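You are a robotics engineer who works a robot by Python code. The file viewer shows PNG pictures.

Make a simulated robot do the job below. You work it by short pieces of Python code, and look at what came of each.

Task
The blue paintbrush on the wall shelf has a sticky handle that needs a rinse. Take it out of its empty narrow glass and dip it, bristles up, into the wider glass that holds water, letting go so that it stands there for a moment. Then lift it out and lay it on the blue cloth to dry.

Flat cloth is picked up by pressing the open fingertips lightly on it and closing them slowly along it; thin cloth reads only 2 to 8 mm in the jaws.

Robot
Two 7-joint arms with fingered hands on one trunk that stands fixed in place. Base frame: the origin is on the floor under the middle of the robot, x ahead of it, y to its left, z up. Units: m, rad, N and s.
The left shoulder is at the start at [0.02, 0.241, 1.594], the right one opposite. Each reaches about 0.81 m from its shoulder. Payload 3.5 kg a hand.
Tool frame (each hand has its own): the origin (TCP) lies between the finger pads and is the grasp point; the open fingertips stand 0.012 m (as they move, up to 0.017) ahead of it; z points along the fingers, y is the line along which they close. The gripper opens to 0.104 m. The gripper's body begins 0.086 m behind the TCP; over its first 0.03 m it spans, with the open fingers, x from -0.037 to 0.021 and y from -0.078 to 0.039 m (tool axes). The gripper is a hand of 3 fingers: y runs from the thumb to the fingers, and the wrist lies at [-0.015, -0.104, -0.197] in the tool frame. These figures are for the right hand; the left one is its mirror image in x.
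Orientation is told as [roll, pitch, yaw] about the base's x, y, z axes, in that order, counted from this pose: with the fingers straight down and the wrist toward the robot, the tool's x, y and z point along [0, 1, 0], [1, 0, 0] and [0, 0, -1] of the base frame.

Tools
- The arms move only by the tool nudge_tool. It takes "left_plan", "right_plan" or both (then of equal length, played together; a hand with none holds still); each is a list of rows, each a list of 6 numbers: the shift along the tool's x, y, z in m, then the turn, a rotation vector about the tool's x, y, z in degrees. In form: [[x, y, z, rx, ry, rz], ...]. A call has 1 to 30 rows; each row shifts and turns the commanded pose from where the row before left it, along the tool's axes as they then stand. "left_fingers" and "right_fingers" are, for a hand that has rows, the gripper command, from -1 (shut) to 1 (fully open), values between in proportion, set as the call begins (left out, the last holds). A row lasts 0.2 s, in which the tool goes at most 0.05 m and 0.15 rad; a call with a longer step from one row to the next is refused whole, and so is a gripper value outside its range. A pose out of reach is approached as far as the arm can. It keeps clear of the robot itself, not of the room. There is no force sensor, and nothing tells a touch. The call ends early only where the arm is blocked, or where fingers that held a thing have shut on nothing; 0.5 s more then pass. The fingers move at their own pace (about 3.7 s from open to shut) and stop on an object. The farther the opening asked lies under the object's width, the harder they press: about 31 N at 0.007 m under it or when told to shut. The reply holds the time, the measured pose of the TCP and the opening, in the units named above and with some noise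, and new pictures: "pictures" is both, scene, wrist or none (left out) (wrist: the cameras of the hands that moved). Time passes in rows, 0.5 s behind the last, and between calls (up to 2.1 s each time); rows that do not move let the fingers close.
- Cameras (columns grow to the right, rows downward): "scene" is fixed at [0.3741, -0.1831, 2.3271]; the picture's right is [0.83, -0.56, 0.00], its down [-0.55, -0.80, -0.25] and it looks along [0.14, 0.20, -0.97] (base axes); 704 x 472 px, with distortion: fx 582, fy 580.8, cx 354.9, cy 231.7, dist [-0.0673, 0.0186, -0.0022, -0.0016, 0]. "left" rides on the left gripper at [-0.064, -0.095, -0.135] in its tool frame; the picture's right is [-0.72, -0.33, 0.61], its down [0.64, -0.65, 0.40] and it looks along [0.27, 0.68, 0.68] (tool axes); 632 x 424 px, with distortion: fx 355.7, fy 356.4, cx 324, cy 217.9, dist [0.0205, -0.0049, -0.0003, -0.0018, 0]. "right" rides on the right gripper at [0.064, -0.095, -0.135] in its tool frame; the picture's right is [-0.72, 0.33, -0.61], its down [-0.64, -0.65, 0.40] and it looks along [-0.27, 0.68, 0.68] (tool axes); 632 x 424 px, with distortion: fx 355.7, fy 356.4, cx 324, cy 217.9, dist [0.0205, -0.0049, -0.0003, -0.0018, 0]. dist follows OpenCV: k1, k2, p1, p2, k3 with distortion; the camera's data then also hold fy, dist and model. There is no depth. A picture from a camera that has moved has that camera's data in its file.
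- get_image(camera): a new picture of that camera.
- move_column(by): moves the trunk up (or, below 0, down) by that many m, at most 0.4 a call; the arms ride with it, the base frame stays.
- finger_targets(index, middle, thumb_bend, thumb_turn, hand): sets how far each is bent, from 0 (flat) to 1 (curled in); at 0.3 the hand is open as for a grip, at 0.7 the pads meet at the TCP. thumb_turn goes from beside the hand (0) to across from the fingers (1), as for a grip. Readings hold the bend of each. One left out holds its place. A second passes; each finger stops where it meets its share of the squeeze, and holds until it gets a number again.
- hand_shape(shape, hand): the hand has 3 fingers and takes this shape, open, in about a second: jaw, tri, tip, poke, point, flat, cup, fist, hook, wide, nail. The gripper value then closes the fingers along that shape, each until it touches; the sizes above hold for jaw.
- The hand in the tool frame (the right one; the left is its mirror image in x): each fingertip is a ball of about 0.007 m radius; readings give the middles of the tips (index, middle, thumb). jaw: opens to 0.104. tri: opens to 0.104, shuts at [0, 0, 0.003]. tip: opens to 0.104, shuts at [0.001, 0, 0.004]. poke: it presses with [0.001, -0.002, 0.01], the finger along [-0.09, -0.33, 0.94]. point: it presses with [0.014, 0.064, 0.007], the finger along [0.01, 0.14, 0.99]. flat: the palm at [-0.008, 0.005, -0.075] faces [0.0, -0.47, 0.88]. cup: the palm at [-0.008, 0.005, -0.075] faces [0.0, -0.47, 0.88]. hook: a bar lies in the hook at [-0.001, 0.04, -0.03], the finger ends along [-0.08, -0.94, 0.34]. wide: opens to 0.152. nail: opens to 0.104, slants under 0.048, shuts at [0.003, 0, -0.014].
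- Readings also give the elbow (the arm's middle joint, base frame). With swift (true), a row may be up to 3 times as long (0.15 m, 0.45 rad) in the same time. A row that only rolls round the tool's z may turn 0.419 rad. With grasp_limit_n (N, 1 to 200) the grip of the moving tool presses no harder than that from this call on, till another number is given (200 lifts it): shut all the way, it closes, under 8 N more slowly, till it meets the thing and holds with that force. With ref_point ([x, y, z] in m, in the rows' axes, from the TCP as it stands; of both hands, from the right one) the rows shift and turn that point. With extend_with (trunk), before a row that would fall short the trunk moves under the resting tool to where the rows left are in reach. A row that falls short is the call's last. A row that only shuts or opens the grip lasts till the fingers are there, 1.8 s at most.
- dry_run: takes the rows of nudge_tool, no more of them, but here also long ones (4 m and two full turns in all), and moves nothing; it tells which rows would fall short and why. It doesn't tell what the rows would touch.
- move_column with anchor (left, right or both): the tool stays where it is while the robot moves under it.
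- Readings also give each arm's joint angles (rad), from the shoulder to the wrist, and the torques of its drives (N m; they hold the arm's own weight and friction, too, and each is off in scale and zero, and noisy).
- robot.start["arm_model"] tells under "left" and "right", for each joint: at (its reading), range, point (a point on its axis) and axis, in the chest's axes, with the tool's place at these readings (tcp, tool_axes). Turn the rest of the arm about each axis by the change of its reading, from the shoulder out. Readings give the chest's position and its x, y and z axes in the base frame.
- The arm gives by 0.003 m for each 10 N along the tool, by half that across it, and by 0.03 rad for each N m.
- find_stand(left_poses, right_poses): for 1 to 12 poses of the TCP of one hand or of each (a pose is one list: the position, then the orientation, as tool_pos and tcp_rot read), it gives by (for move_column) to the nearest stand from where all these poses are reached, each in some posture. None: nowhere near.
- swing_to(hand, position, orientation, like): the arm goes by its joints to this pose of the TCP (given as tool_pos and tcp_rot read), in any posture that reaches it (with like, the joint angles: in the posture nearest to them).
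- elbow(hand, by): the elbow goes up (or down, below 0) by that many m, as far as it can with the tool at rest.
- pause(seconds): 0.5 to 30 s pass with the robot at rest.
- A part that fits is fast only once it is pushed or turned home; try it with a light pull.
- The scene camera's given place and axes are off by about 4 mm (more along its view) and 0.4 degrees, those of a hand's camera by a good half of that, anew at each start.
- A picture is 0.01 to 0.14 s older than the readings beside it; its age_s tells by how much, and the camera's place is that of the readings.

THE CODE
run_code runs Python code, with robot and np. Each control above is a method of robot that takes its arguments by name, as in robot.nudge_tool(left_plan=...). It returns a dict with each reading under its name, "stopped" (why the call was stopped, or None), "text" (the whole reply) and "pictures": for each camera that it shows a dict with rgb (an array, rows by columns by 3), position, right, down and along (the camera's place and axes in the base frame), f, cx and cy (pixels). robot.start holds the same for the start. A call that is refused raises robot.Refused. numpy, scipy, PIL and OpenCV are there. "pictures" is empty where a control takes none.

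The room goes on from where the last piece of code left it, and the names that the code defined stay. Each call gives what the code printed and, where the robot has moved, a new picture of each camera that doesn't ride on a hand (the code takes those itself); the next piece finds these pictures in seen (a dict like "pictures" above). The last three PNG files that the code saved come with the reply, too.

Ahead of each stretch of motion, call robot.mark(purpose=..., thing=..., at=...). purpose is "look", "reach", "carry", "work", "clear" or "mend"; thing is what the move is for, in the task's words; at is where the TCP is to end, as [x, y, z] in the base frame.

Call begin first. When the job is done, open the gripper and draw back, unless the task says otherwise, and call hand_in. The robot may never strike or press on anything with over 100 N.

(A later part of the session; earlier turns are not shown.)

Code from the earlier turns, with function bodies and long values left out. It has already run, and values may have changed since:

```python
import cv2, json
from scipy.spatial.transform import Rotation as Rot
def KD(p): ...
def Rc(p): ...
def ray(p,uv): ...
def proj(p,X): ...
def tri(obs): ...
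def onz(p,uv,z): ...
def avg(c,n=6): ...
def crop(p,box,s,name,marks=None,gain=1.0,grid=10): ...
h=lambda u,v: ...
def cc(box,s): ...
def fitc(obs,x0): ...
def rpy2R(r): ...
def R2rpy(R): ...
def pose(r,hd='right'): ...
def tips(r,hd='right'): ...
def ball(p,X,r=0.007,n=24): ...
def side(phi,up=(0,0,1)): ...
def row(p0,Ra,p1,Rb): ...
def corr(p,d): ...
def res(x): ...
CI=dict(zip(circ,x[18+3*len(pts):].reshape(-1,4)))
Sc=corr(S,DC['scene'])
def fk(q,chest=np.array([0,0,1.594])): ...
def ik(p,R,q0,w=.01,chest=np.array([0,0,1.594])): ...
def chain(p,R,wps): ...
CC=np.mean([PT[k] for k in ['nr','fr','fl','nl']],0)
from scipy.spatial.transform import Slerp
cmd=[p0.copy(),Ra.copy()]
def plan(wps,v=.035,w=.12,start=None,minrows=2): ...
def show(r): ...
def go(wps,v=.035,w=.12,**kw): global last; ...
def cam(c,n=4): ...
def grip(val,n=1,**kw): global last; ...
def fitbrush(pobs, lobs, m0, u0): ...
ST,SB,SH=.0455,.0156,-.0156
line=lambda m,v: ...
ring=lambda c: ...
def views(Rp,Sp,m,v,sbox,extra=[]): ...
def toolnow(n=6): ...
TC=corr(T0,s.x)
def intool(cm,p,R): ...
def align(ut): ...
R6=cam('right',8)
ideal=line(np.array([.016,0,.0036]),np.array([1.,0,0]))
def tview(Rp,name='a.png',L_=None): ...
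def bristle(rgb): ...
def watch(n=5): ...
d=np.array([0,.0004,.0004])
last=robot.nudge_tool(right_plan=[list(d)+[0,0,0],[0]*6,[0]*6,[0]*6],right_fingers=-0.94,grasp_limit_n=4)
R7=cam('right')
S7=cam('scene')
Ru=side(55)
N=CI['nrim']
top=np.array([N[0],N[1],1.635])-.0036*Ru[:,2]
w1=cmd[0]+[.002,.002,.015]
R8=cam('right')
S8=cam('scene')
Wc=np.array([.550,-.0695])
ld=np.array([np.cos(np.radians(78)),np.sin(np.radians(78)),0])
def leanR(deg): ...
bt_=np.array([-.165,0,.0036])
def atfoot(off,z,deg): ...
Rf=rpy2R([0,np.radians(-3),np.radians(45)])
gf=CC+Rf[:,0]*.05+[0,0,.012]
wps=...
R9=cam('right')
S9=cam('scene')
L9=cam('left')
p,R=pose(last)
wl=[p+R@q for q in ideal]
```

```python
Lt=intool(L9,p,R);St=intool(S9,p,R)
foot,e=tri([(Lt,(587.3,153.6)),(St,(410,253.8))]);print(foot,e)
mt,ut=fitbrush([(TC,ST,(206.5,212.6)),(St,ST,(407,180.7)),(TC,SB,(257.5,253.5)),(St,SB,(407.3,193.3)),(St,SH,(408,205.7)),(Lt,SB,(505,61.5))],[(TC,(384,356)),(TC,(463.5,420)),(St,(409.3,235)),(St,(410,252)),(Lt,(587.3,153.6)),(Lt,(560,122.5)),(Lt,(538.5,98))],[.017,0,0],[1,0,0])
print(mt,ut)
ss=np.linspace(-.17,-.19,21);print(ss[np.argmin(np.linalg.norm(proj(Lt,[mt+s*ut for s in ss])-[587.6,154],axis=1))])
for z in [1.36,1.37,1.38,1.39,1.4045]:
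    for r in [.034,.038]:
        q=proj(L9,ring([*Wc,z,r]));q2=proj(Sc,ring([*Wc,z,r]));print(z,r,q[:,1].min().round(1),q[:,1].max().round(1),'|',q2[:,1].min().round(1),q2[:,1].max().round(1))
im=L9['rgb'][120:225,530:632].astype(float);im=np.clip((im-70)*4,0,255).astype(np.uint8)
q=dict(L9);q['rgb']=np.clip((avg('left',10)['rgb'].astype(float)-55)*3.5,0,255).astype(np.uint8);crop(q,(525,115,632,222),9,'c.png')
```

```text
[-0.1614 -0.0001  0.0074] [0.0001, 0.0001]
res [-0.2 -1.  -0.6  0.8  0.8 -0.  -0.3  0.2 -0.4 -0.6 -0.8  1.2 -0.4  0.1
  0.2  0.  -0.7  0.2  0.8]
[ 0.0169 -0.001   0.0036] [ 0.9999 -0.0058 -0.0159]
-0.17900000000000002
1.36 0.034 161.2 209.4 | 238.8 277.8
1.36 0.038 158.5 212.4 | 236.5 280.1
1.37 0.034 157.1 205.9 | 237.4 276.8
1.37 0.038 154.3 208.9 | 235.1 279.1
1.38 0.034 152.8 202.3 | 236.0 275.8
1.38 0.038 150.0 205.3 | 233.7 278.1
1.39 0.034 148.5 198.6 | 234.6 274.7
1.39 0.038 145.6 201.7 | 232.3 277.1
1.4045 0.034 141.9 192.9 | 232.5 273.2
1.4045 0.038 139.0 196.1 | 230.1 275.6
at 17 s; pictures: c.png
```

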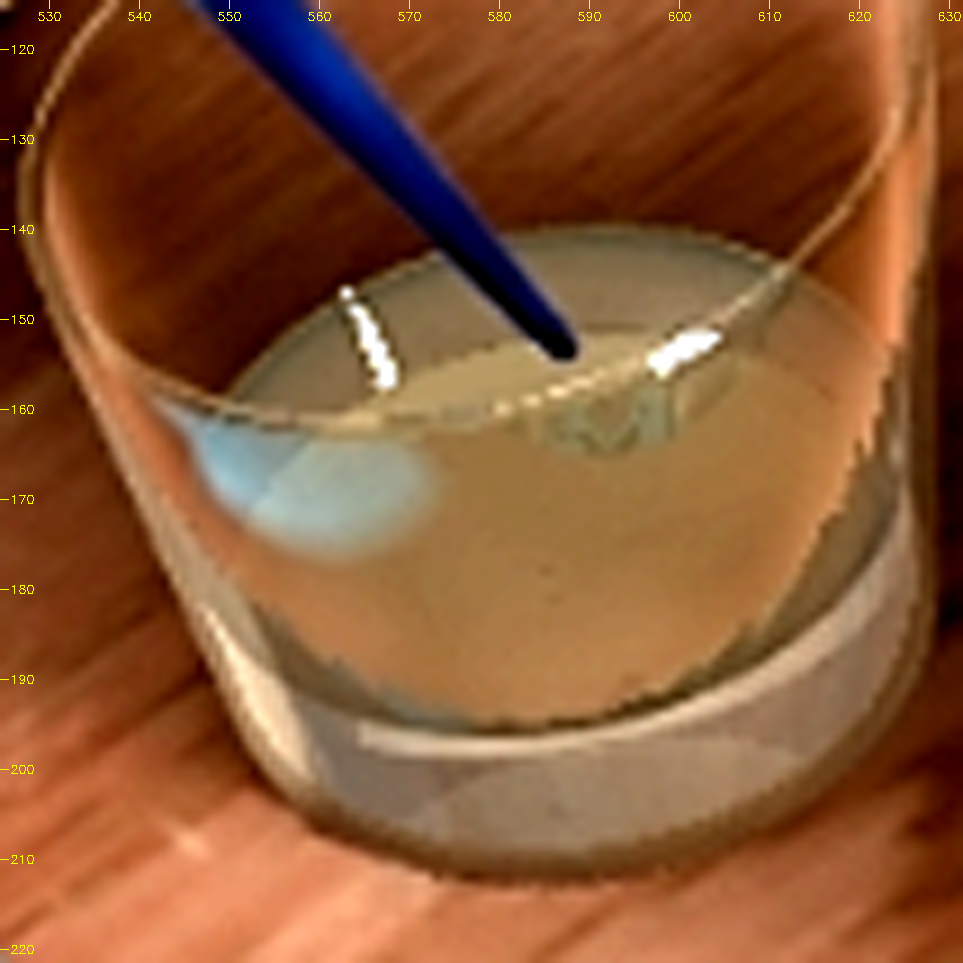

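```python
bt_=mt-.179*ut;print(bt_)
bias=np.array([-.001,.0013,0])
pf,Rl=atfoot(-.029,1.371,28.8);pf=pf-bias
ul=Rl@ut;f_=pf+bias+Rl@bt_;print('rim cross',(f_+ul*(1.485-f_[2])/ul[2])[:2]-Wc)
robot.mark(purpose='carry',thing='blue paintbrush',at=pf.tolist())
go([(pf,Rl)],v=.016,w=.06)
watch(3)
def views3(wl):
    global Rx,Sx,Lx
    Rx=cam('right');Sx=cam('scene');Lx=cam('left')
    tview(Rx)
    crop(Sx,(350,150,450,290),8,'b.png',proj(Sx,wl),gain=1.3)
    crop(Lx,(440,50,632,230),5,'c.png',proj(Lx,wl),gain=1.3)
p,R=pose(last);views3([p+R@q for q in line(mt,ut)])
```

```text
[-0.1621  0.0001  0.0064]
rim cross [0.0052 0.0315]
stopped None
t 18.7
right_tool_pos [0.5583, -0.0274, 1.5158]
right_tcp_rot [1.103, -0.188, -0.567]
right_gripper_width 0.0057
right_bend [0.69, 0.68, 0.67, 1.0]
right_fingertips [[0.0061, 0.0095, 0.0041], [-0.0112, 0.0096, 0.0043], [0.0, -0.0105, 0.0032]]
right_joint angles [1.168, 0.543, -1.175, 2.002, 0.148, -1.21, 2.267]
right_joint torques [13.06, 0.09, 6.01, 1.75, -0.65, 0.35, -0.07]
right_elbow [0.2778, -0.3734, 1.4968]
chest position [0.0014, -0.0003, 1.5942]
err [ 0.0007 -0.0001 -0.0001] [-0.0007  0.0004  0.0019]
(array([236.8, 234.9]), np.int32(620))
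(array([236.9, 234.9]), np.int32(617))
(array([236.7, 234.7]), np.int32(625))
at 19 s; pictures: scene, a.png, b.png, c.png
```

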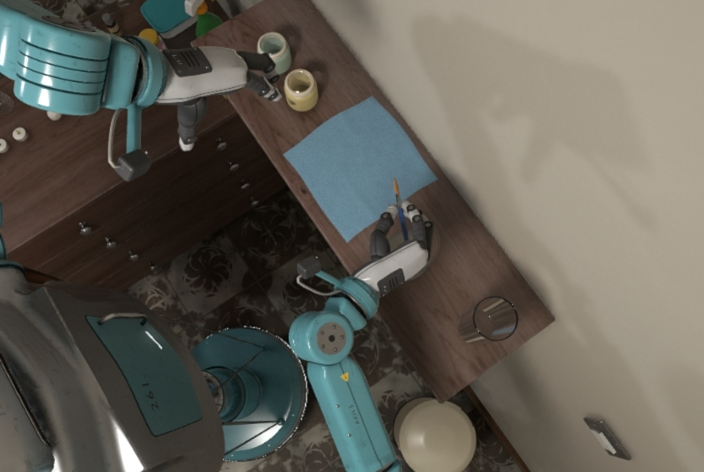

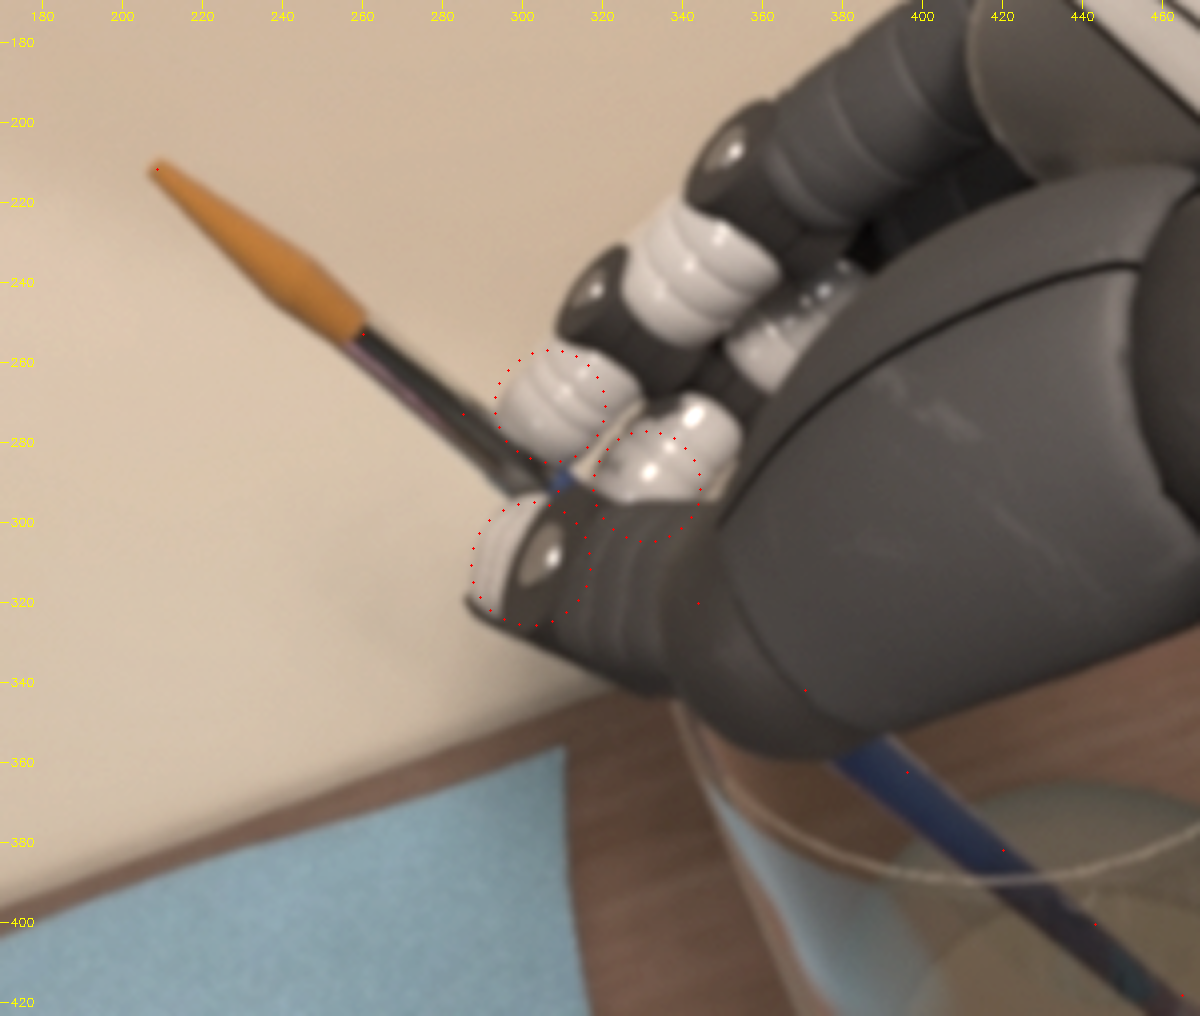

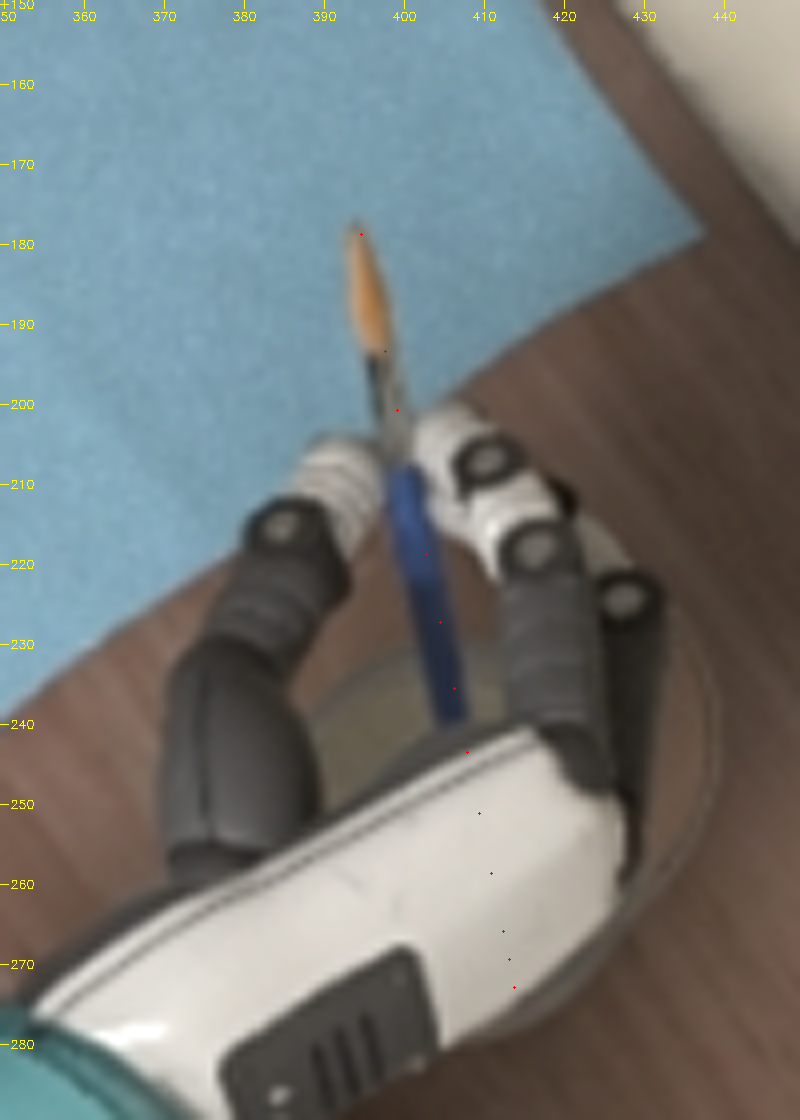

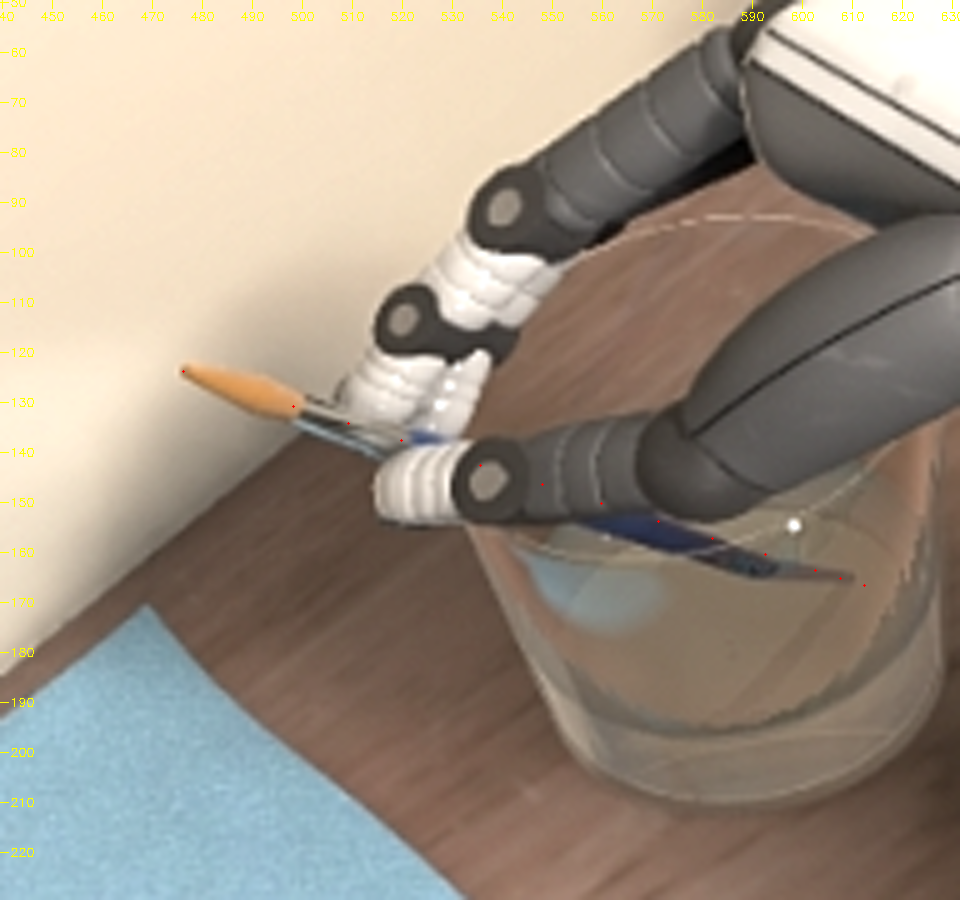

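```python
robot.mark(purpose='clear',thing='blue paintbrush',at=cmd[0].tolist())
grip(0.15)
watch(2)
last=robot.pause(seconds=2.5);show(last)
watch(2)
p,R=pose(last);views3([p+R@q for q in line(mt,ut)])
```

```text
stopped None
t 20.4
right_tool_pos [0.5582, -0.0277, 1.5159]
right_tcp_rot [1.103, -0.188, -0.567]
right_gripper_width 0.0575
right_bend [0.47, 0.47, 0.49, 1.0]
right_fingertips [[0.006, 0.037, 0.0041], [-0.0107, 0.0367, 0.0045], [0.0003, -0.0372, 0.0034]]
right_joint angles [1.168, 0.545, -1.175, 2.002, 0.15, -1.21, 2.267]
right_joint torques [12.72, -0.3, 6.04, 1.57, -0.72, 0.44, -0.06]
right_elbow [0.2767, -0.3747, 1.4969]
chest position [0.0013, -0.0004, 1.5942]
err [ 0.0006 -0.0004 -0.    ] [-0.0007  0.0004  0.0019]
(array([237.9, 246.1]), np.int32(573))
(array([237.9, 246.1]), np.int32(572))
stopped None
t 22.9
right_tool_pos [0.5582, -0.0277, 1.5159]
right_tcp_rot [1.103, -0.188, -0.567]
right_gripper_width 0.0579
right_bend [0.47, 0.47, 0.49, 1.0]
right_fingertips [[0.006, 0.037, 0.0041], [-0.0107, 0.0367, 0.0045], [0.0003, -0.0372, 0.0034]]
right_joint angles [1.168, 0.545, -1.175, 2.002, 0.15, -1.21, 2.267]
right_joint torques [12.93, -0.06, 6.04, 1.61, -0.7, 0.45, -0.06]
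right_elbow [0.2767, -0.3747, 1.4969]
chest position [0.0013, -0.0004, 1.5942]
err [ 0.0006 -0.0004 -0.    ] [-0.0007  0.0004  0.0019]
(array([238. , 246.2]), np.int32(571))
(array([238. , 246.1]), np.int32(575))
at 23 s; pictures: scene, a.png, b.png, c.png
```

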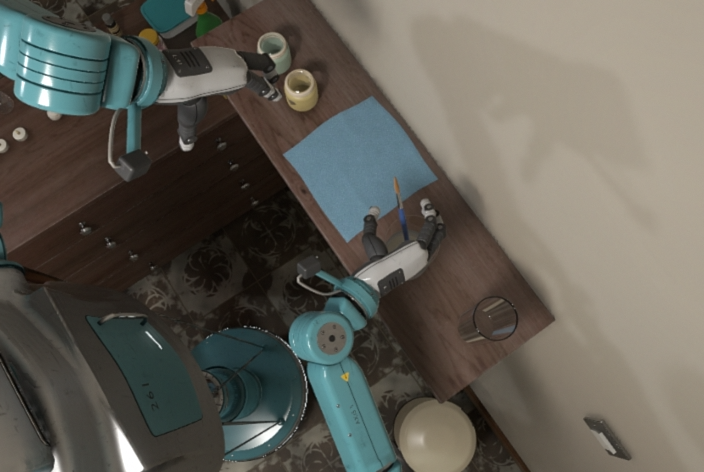

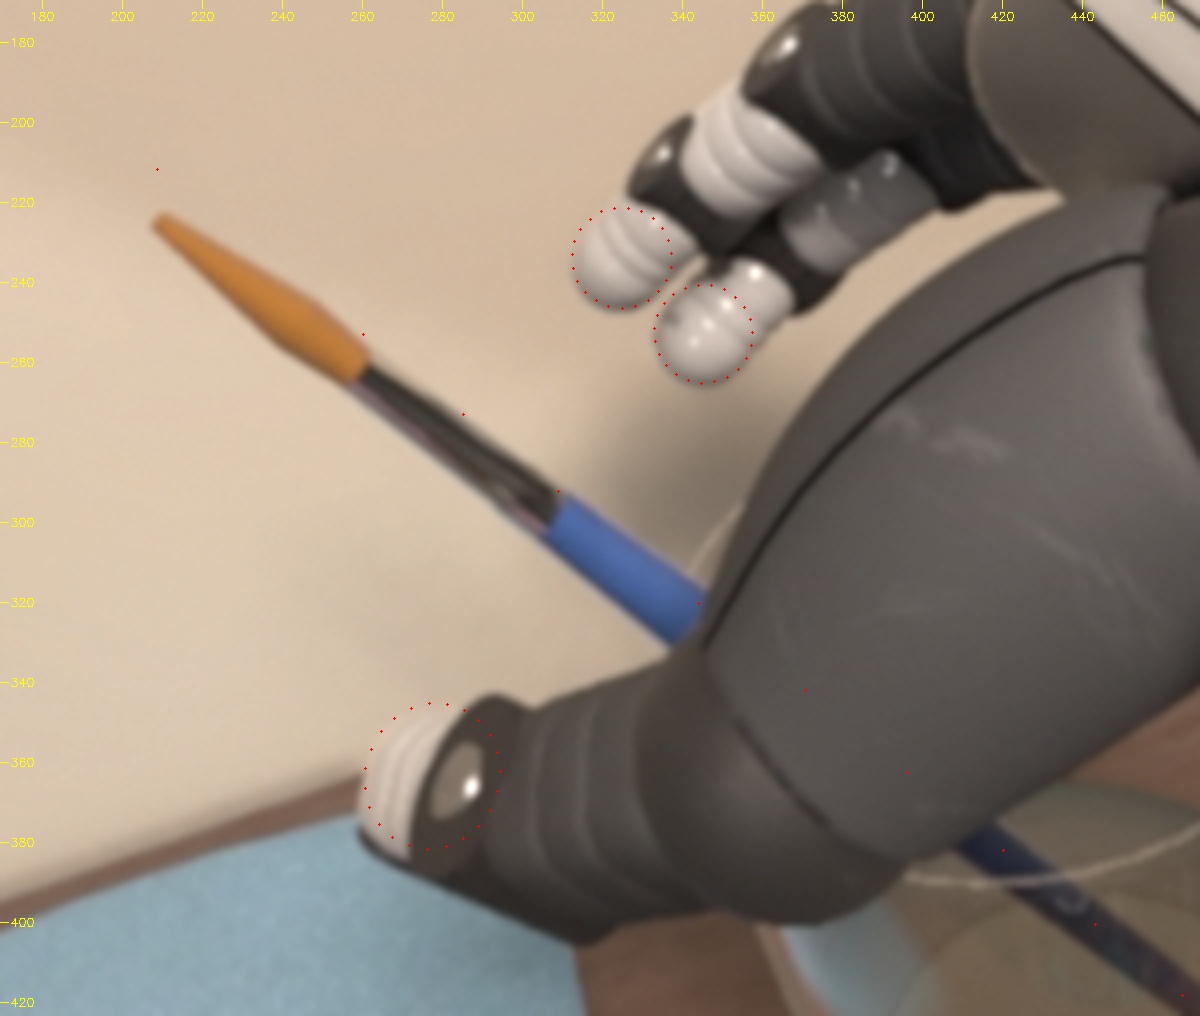

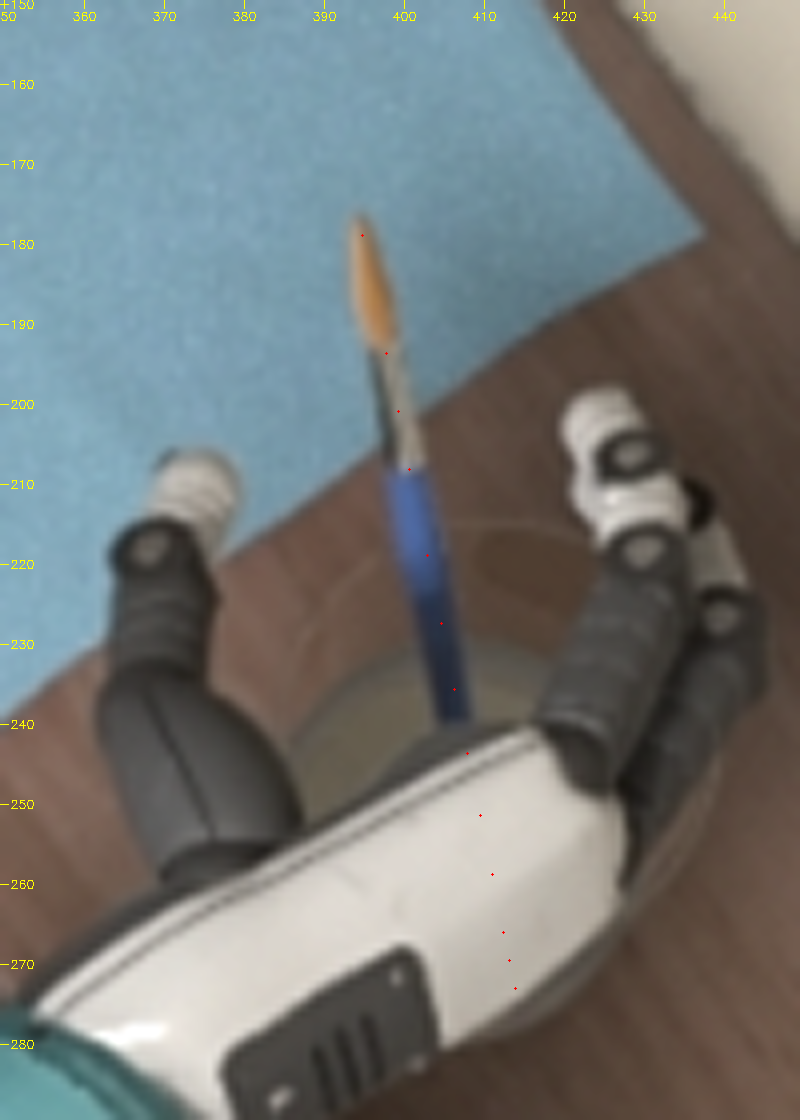

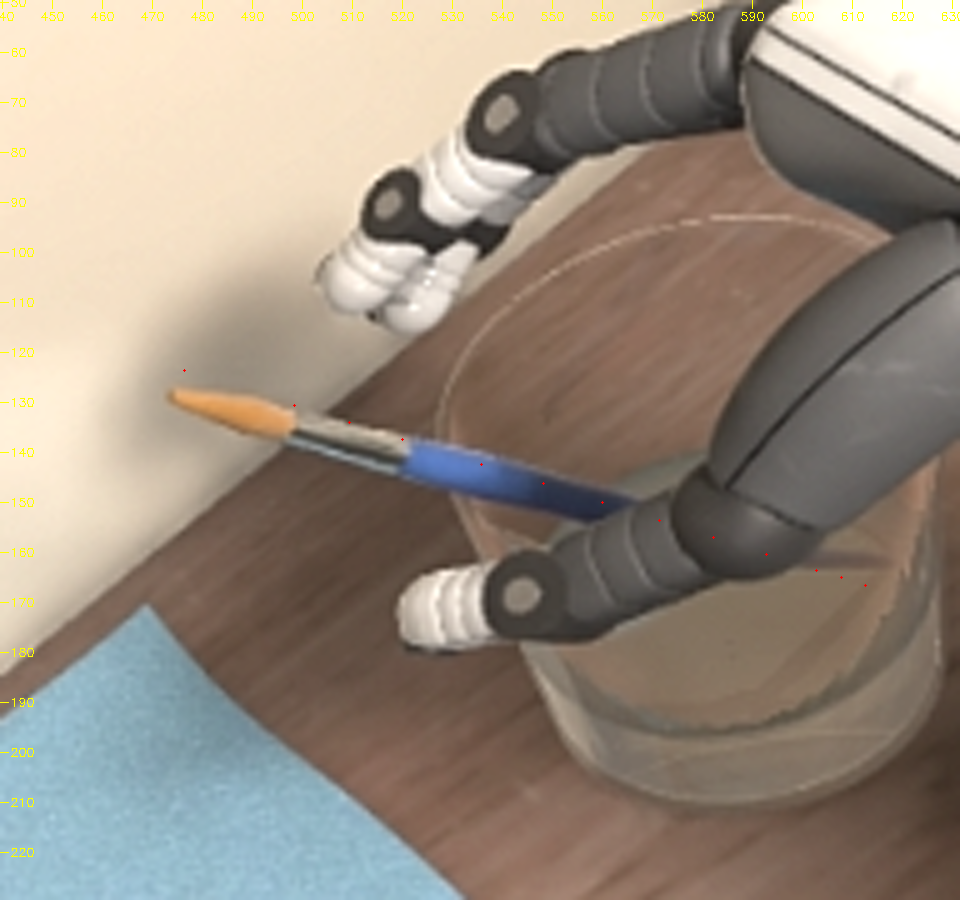

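```python
Lt=intool(Lx,p,R);St=intool(Sx,p,R);o=np.array([.7,.4])
mt2,ut2=fitbrush([(TC,ST,(209,224.5)),(TC,SB,(259.5,262.3)),(TC,SH,(308.7,298.2)),(St,ST,o+(394.3,176.5)),(St,SB,o+(397.3,192.7)),(St,SH,o+(400,208.2)),(Lt,ST,(473.4,128.7)),(Lt,SB,(498,134.8)),(Lt,SH,(520.7,140.7))],[(TC,(414,377)),(TC,(468,418)),(TC,(341.5,324.5)),(St,tuple(o+(406.3,239))),(Lt,(560,150.8))],[.017,0,0],[1,0,0])
print(mt2,ut2);mw,uw=p+R@mt2,R@ut2;print(mw,uw,'foot',mw-.179*uw,'rim s',(1.485-mw[2])/uw[2])
dR=align(ut2);dp=mt2-.0205*ut2-.0037*dR[:,2]+.0005*dR[:,1]
tg=(cmd[0]+cmd[1]@dp,cmd[1]@dR);print(dp,'middle underside',(tg[0]+tg[1]@[-.011,.01,.004])[2]-.007)
assert np.linalg.norm(dp)<.012 and (tg[0]+tg[1]@[-.011,.01,.004])[2]-.007>1.488
robot.mark(purpose='reach',thing='blue paintbrush',at=tg[0].tolist())
ps=plan([tg],minrows=7);last=robot.nudge_tool(right_plan=chain(*cmd,ps),right_fingers=-0.73);cmd[:]=ps[-1];show(last)
ideal=line(np.array([.0205,-.0005,.0037]),np.array([1.,0,0]))
watch(2)
p,R=pose(last);views3([p+R@q for q in ideal])
```

```text
res [-1.2 -0.3  0.3  0.4  0.6  1.3  0.2  0.6  0.2 -0.   0.4 -0.1  0.4 -0.4
 -0.9 -0.7 -0.7 -0.9  0.5  0.2 -0.7  0.1 -0.9]
[ 0.0126 -0.001   0.0078] [ 0.9988 -0.0054  0.0483]
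[ 0.563  -0.0157  1.5233] [0.1235 0.5065 0.8534] foot [ 0.5409 -0.1063  1.3706] rim s -0.044886893682499755
[-0.0077 -0.0004  0.0032] middle underside 1.491321911040331
stopped None
t 24.7
right_tool_pos [0.5573, -0.028, 1.5088]
right_tcp_rot [1.059, -0.194, -0.56]
right_gripper_width 0.0121
right_bend [0.65, 0.65, 0.66, 1.0]
right_fingertips [[0.006, 0.0138, 0.0037], [-0.011, 0.014, 0.0045], [-0.0002, -0.0151, 0.0028]]
right_joint angles [1.175, 0.541, -1.185, 1.993, 0.171, -1.222, 2.236]
right_joint torques [12.09, 0.07, 6.15, 1.74, -0.76, 0.46, -0.03]
right_elbow [0.275, -0.3727, 1.5003]
chest position [0.0013, -0.0004, 1.5942]
err [-0.0009  0.0005  0.0011] [ 0.0026  0.0061 -0.0013]
(array([230.4, 230.2]), np.int32(619))
(array([230.5, 230.2]), np.int32(619))
at 25 s; pictures: scene, a.png, b.png, c.png
```

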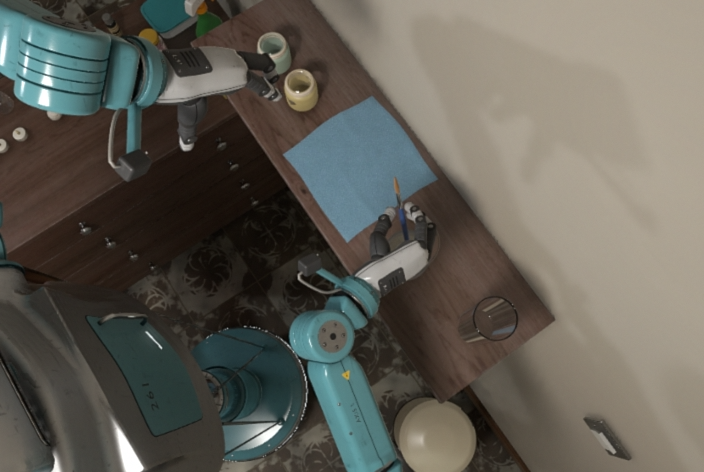

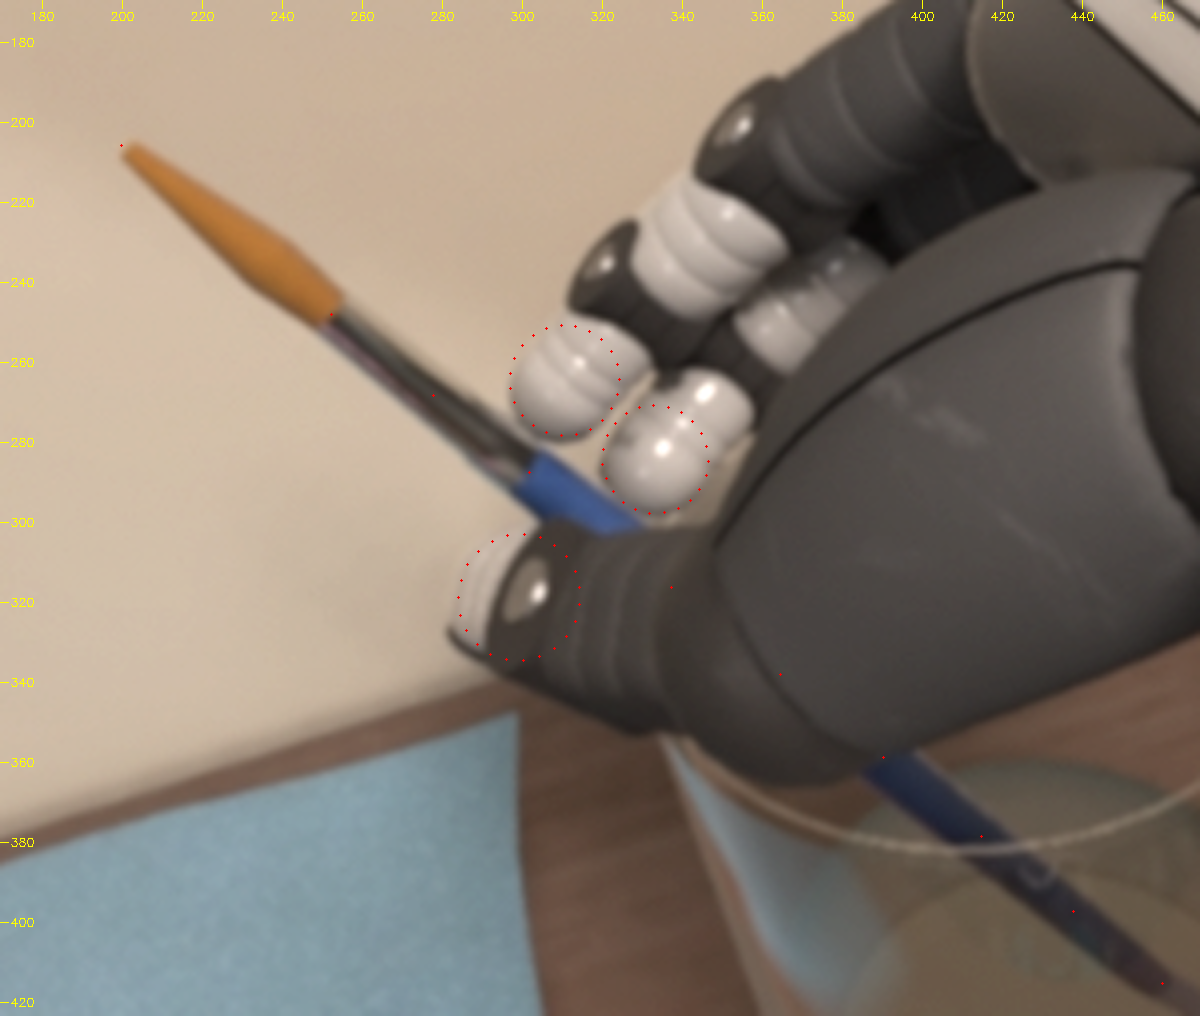

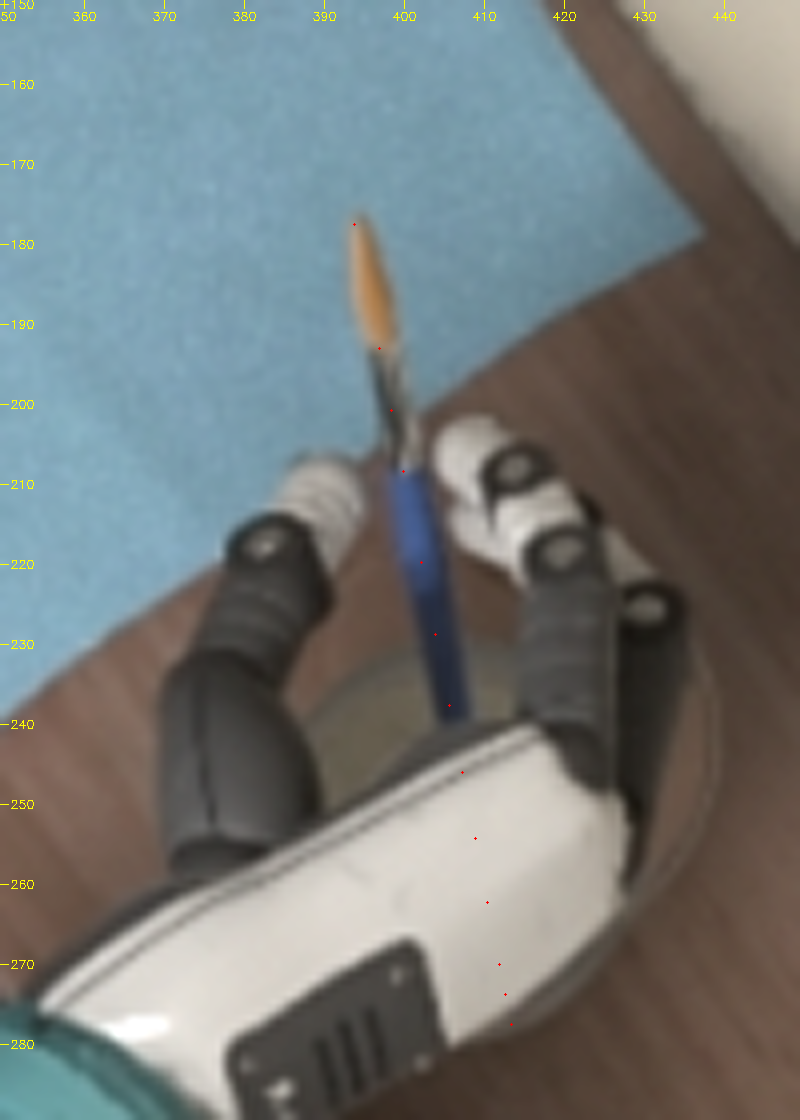

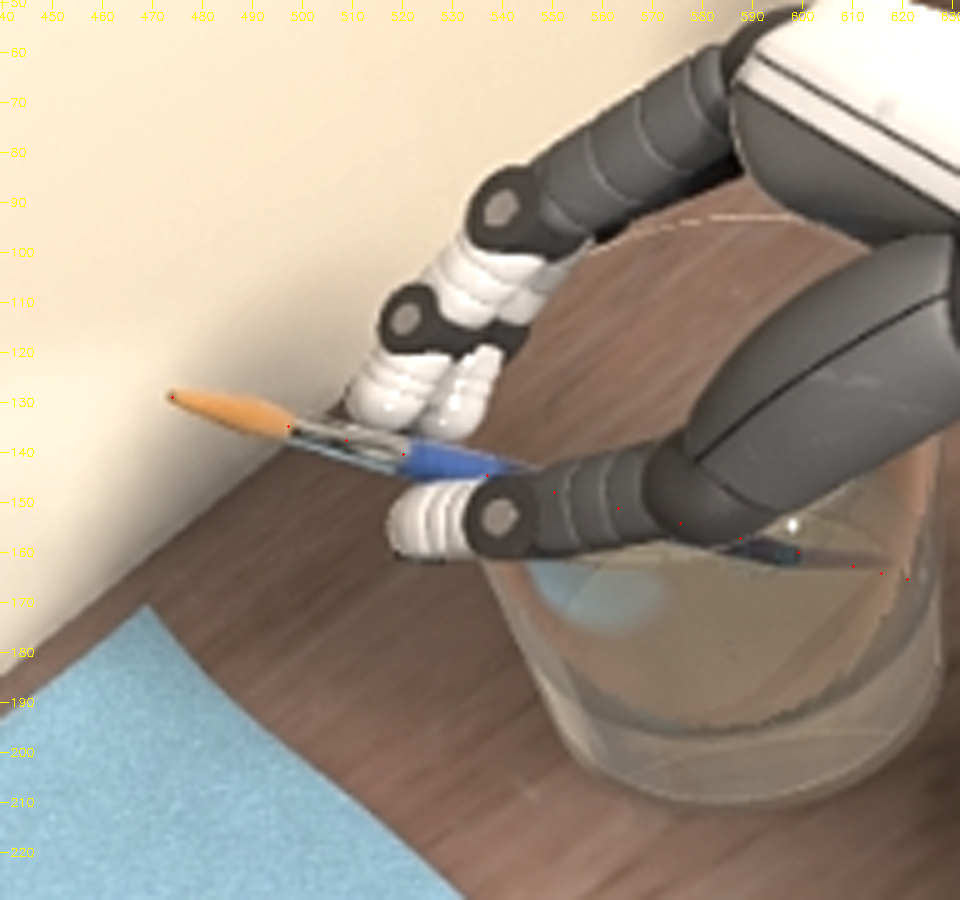

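```python
grip(-0.94,n=4,grasp_limit_n=4)
watch(3)
c0=bristle(robot.get_image(camera='right')['pictures']['right']['rgb'])
assert last['right_gripper_width']>.003 and np.linalg.norm(c0[0]-[230.4,230.2])<12
bt_=np.array([-.1585,0,.004])
Rf=rpy2R([0,np.radians(-2),np.radians(45)]);gf=CC+Rf[:,0]*.046+[0,0,.012]
robot.mark(purpose='carry',thing='blue paintbrush',at=gf.tolist())
wps=[(cmd[0]+[0,0,.012]+.004*ld,cmd[1]),atfoot(0,1.465,31.5)]
go(wps,v=.025,w=.08)
watch(3)
p,R=pose(last);Rx=cam('right');tview(Rx);Lx=cam('left');crop(Lx,(330,0,632,300),3,'c.png',proj(Lx,[p+R@q for q in ideal]),grid=20)
```

```text
stopped None
t 25.9
right_tool_pos [0.5573, -0.0281, 1.5088]
right_tcp_rot [1.059, -0.194, -0.56]
right_gripper_width 0.006
right_bend [0.68, 0.68, 0.68, 1.0]
right_fingertips [[0.006, 0.009, 0.0041], [-0.0113, 0.0096, 0.0036], [-0.001, -0.0099, 0.0027]]
right_joint angles [1.175, 0.541, -1.185, 1.993, 0.171, -1.222, 2.236]
right_joint torques [12.84, -0.16, 6.01, 1.65, -0.7, 0.41, -0.07]
right_elbow [0.275, -0.3727, 1.5003]
chest position [0.0013, -0.0004, 1.5942]
err [-0.0009  0.0004  0.0011] [ 0.0026  0.0061 -0.0013]
(array([231.2, 229.4]), np.int32(624))
(array([231.2, 229.4]), np.int32(619))
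(array([231.2, 229.4]), np.int32(620))
stopped None
t 27.5
right_tool_pos [0.5643, 0.0095, 1.6028]
right_tcp_rot [1.059, -0.201, -0.56]
right_gripper_width 0.006
right_bend [0.68, 0.68, 0.68, 1.0]
right_fingertips [[0.006, 0.009, 0.0041], [-0.0113, 0.0096, 0.0036], [-0.001, -0.0099, 0.0027]]
right_joint angles [1.388, 0.386, -1.122, 1.881, 0.346, -1.353, 2.154]
right_joint torques [13.37, -0.08, 6.31, 0.72, -0.69, 0.58, -0.1]
right_elbow [0.3068, -0.3283, 1.5524]
chest position [-0.0002, 0.0004, 1.5952]
err [-0.0007  0.0007  0.0007] [-0.0006  0.0011  0.0056]
(array([231.6, 228.8]), np.int32(631))
(array([231.6, 228.8]), np.int32(631))
(array([231.6, 228.8]), np.int32(632))
at 28 s; pictures: scene, a.png, c.png
```

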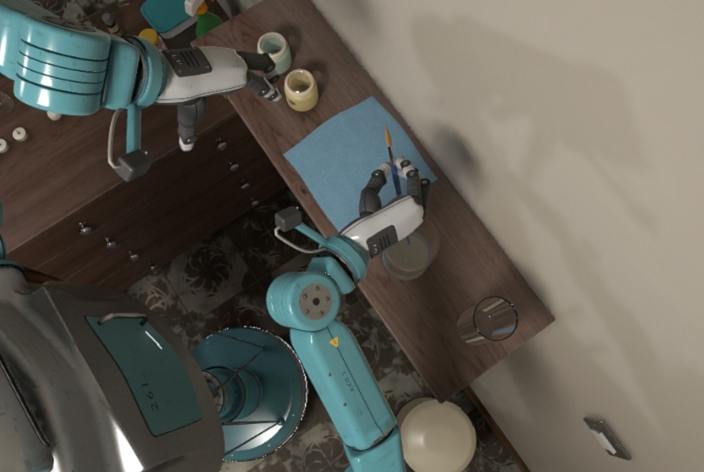

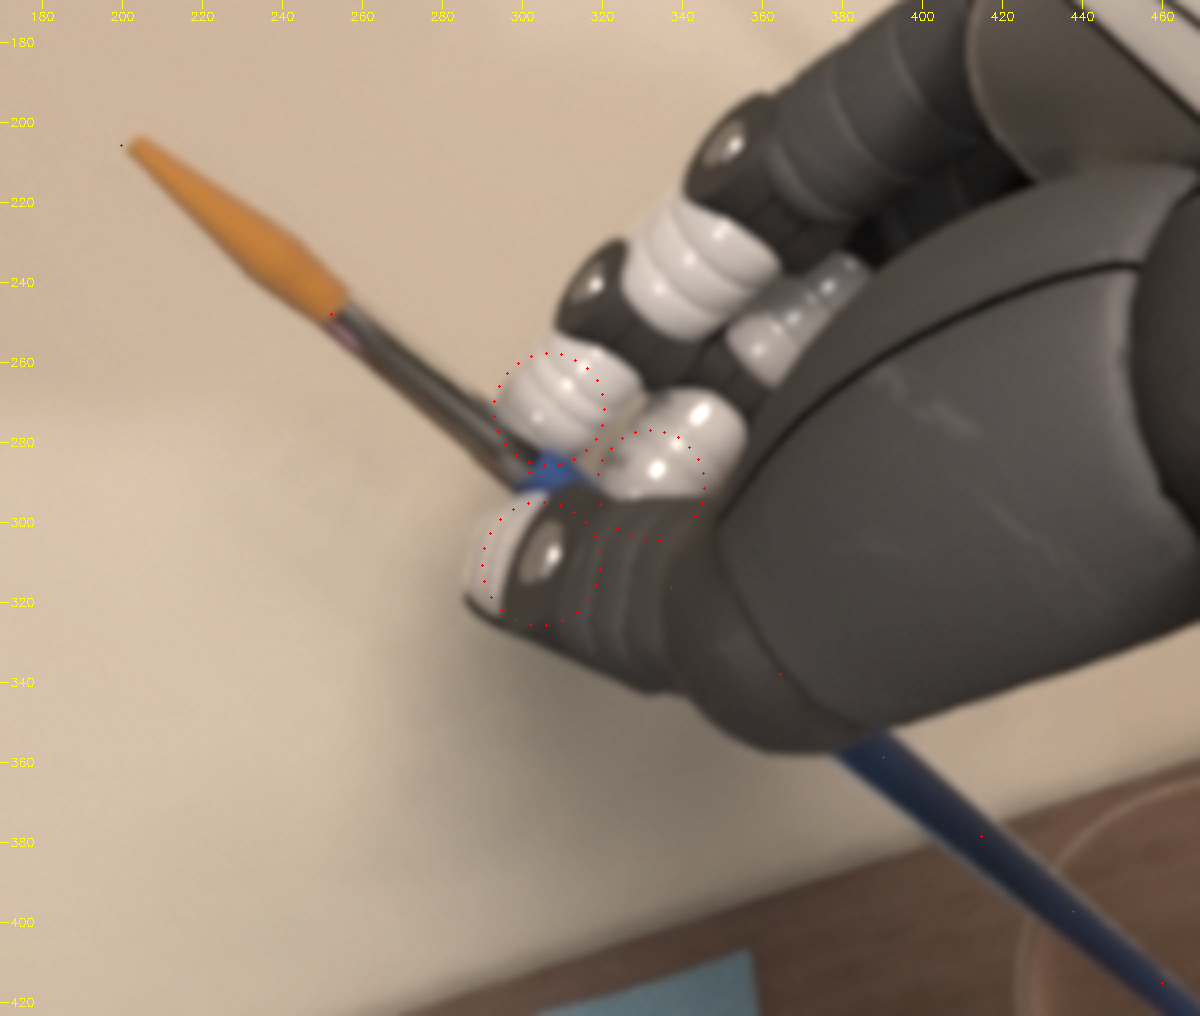

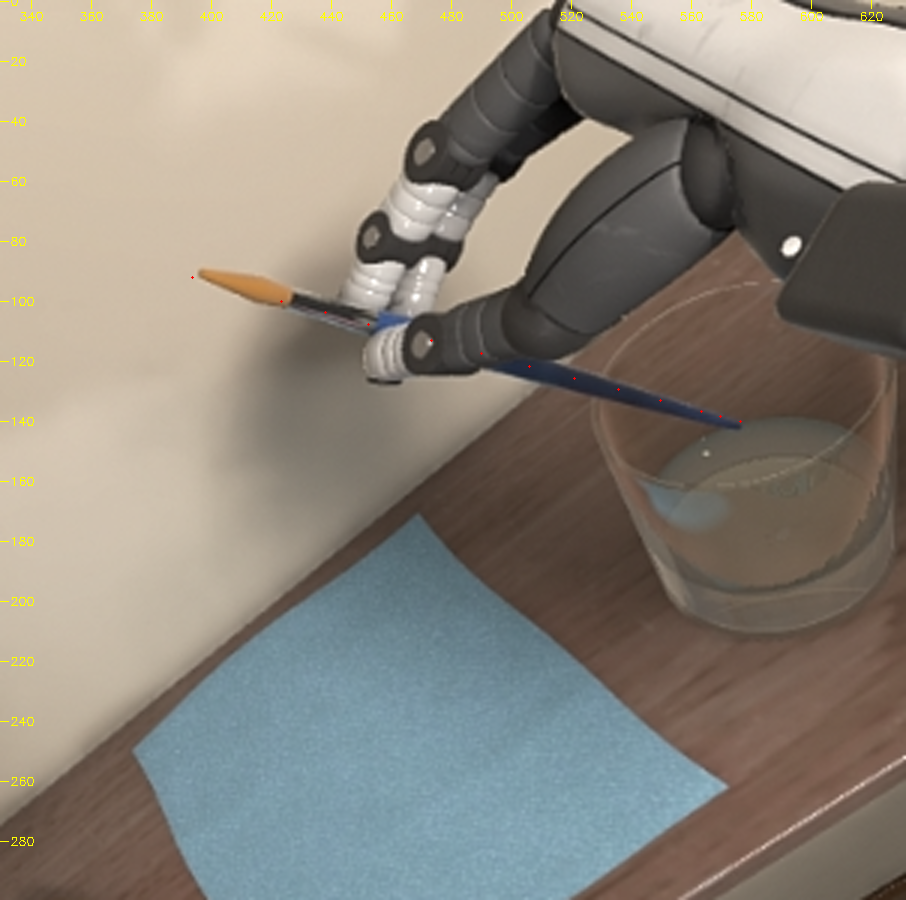

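```python
Rf=rpy2R([0,np.radians(-3),np.radians(42)]);gf=CC+Rf[:,0]*.046+[0,0,.012]
w1=atfoot(.012,1.507,37)
sl=Slerp([0,1],Rot.from_matrix([w1[1],Rf]))
wps=[w1,(np.array([.565,.09,1.605]),sl(.2).as_matrix()),(np.array([.556,.135,1.51]),sl(.58).as_matrix()),(gf+[0,0,.03],Rf)]
ps=plan(wps,.03,.1);print(len(ps),gf)
print(robot.dry_run(right_plan=chain(*cmd,ps+[(gf,Rf),(gf+[-.02,-.02,.08],Rf)]))['text'])
q=np.array(last['right_joint angles']);LH=np.array([[.356,.139,1.712],[.474,.133,1.711],[.474,.15,1.71],[.32,.075,1.85],[.40,.145,1.79]])
for p_,R__ in ps+[(gf,Rf)]:
    q,e=ik(p_,R__,q);J=fk(q)[2];f=p_+R__@bt_;cm=p_+R__@[.064,-.095,-.135]
    arm=np.array([J[3]+(J[5]-J[3])*t for t in np.linspace(0,1,8)]+[J[6]])
    dl=lambda X:np.linalg.norm(np.atleast_2d(X)[:,None]-LH,axis=2).min()
    print(f,'footR %.3f'%np.linalg.norm(f[:2]-Wc),'arm-left %.3f cam-left %.3f'%(dl(arm),dl(cm)),'arm-rim %.3f'%np.linalg.norm(arm[:,None]-np.array(ring(CI['wrim'])),axis=2).min(),np.round(q,2),round(e,3))
```

```text
18 [0.5498 0.1447 1.3723]
every row is in reach
right fingertips at the last pose, as now bent (base frame): [[0.531, 0.136, 1.449], [0.543, 0.124, 1.449], [0.521, 0.119, 1.449]]
[ 0.5508 -0.0656  1.4793] footR 0.004 arm-left 0.203 cam-left 0.134 arm-rim 0.199 [ 1.43  0.35 -1.12  1.83  0.38 -1.37  2.11] 0.0
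[ 0.5527 -0.0574  1.5068] footR 0.012 arm-left 0.178 cam-left 0.115 arm-rim 0.225 [ 1.52  0.27 -1.13  1.73  0.45 -1.41  2.04] 0.0
[ 0.5568 -0.0479  1.5032] footR 0.023 arm-left 0.165 cam-left 0.099 arm-rim 0.221 [ 1.53  0.24 -1.15  1.69  0.48 -1.36  1.96] 0.0
[ 0.5616 -0.0376  1.5001] footR 0.034 arm-left 0.151 cam-left 0.085 arm-rim 0.218 [ 1.54  0.21 -1.17  1.65  0.51 -1.32  1.88] 0.0
[ 0.567  -0.0265  1.4973] footR 0.046 arm-left 0.137 cam-left 0.072 arm-rim 0.216 [ 1.55  0.17 -1.2   1.59  0.55 -1.27  1.8 ] 0.0
[ 0.573  -0.0252  1.4888] footR 0.050 arm-left 0.134 cam-left 0.070 arm-rim 0.206 [ 1.55  0.17 -1.22  1.57  0.6  -1.22  1.71] 0.0
[ 0.5795 -0.0229  1.4806] footR 0.055 arm-left 0.132 cam-left 0.071 arm-rim 0.197 [ 1.55  0.16 -1.25  1.53  0.64 -1.18  1.62] 0.0
[ 0.5864 -0.0194  1.4728] footR 0.062 arm-left 0.129 cam-left 0.076 arm-rim 0.189 [ 1.55  0.14 -1.27  1.49  0.69 -1.13  1.52] 0.0
[ 0.5936 -0.0147  1.4651] footR 0.070 arm-left 0.127 cam-left 0.083 arm-rim 0.181 [ 1.55  0.12 -1.3   1.45  0.74 -1.1   1.42] 0.0
[ 0.6009 -0.0088  1.4576] footR 0.079 arm-left 0.126 cam-left 0.092 arm-rim 0.174 [ 1.55  0.09 -1.32  1.4   0.79 -1.06  1.31] 0.0
[ 0.6087 -0.0035  1.45  ] footR 0.088 arm-left 0.127 cam-left 0.103 arm-rim 0.168 [ 1.55  0.07 -1.34  1.34  0.85 -1.03  1.2 ] 0.0
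[ 0.6168 -0.0014  1.442 ] footR 0.095 arm-left 0.132 cam-left 0.115 arm-rim 0.159 [ 1.54  0.05 -1.36  1.3   0.91 -1.01  1.07] 0.0
[0.625  0.0018 1.4339] footR 0.103 arm-left 0.134 cam-left 0.129 arm-rim 0.152 [ 1.54  0.02 -1.38  1.24  0.97 -0.99  0.95] 0.0
[0.633  0.0063 1.4256] footR 0.112 arm-left 0.134 cam-left 0.142 arm-rim 0.145 [ 1.53 -0.   -1.4   1.18  1.02 -0.98  0.81] 0.0
[0.6409 0.0119 1.4171] footR 0.122 arm-left 0.135 cam-left 0.156 arm-rim 0.140 [ 1.52 -0.04 -1.41  1.11  1.08 -0.98  0.68] 0.0
[0.6484 0.0187 1.4081] footR 0.132 arm-left 0.137 cam-left 0.169 arm-rim 0.137 [ 1.51 -0.08 -1.42  1.04  1.13 -0.98  0.55] 0.0
[0.6535 0.0241 1.4016] footR 0.140 arm-left 0.139 cam-left 0.179 arm-rim 0.136 [ 1.5  -0.11 -1.43  0.98  1.16 -0.99  0.45] 0.0
[0.656  0.027  1.3983] footR 0.143 arm-left 0.140 cam-left 0.184 arm-rim 0.135 [ 1.5  -0.13 -1.43  0.94  1.18 -0.99  0.4 ] 0.0
[0.656  0.027  1.3683] footR 0.143 arm-left 0.166 cam-left 0.213 arm-rim 0.123 [ 1.45 -0.13 -1.46  0.93  1.14 -0.94  0.41] 0.0
at 28 s; pictures: scene
```

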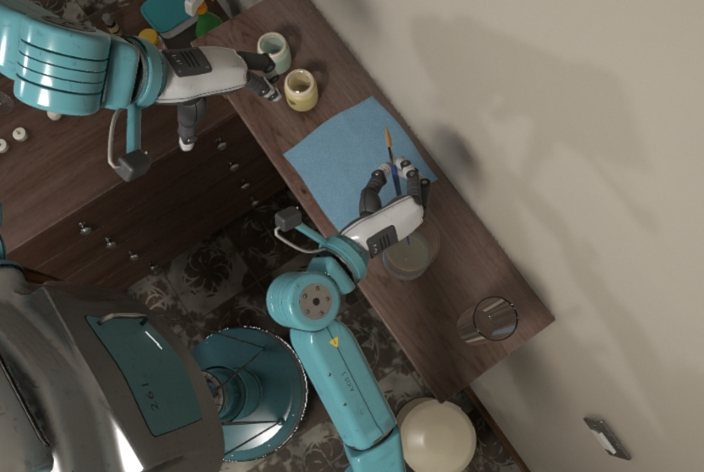

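```python
wps=[(w1[0]+[.008,0,0],w1[1]),(np.array([.597,.092,1.605]),sl(.2).as_matrix()),(np.array([.575,.135,1.51]),sl(.58).as_matrix()),(gf+[0,0,.025],Rf)]
r=robot.dry_run(right_plan=chain(*cmd,plan(wps,.03,.1)));print(r['text']);assert 'every row is in reach' in r['text']
robot.mark(purpose='carry',thing='blue paintbrush',at=gf.tolist())
go(wps,v=.03,w=.1)
watch(3)
def viewsC():
    global Rx,Sx,Lx,p,R
    p,R=pose(last);wl=[p+R@q for q in ideal]
    Rx=cam('right');Sx=cam('scene');Lx=cam('left')
    crop(Rx,(0,0,632,424),2,'a.png',proj(TC,ideal),gain=1.3,grid=50)
    crop(Sx,(270,80,450,260),5,'b.png',proj(Sx,wl),gain=1.2,grid=20)
    crop(Lx,(350,140,600,380),4,'c.png',proj(Lx,wl),grid=20)
viewsC()
```

```text
every row is in reach
right fingertips at the last pose, as now bent (base frame): [[0.551, 0.156, 1.394], [0.563, 0.144, 1.394], [0.541, 0.139, 1.394]]
stopped None
t 31.6
right_tool_pos [0.5489, 0.144, 1.3978]
right_tcp_rot [0.002, -0.051, 0.735]
right_gripper_width 0.0053
right_bend [0.69, 0.68, 0.68, 1.0]
right_fingertips [[0.0048, 0.0094, 0.0042], [-0.0104, 0.0101, 0.0034], [-0.001, -0.0099, 0.0027]]
right_joint angles [1.536, -0.126, -1.518, 0.949, 1.244, -0.944, 0.421]
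right_joint torques [15.26, -0.9, 5.33, 0.74, -0.14, 0.7, 0.06]
right_elbow [0.3157, -0.1723, 1.5849]
chest position [0.001, 0.0004, 1.5942]
err [-0.0009 -0.0007  0.0005] [ 0.0014  0.0021 -0.002 ]
(array([230.7, 229.4]), np.int32(582))
(array([230.7, 229.4]), np.int32(583))
(array([230.7, 229.4]), np.int32(582))
at 32 s; pictures: scene, a.png, b.png, c.png
```

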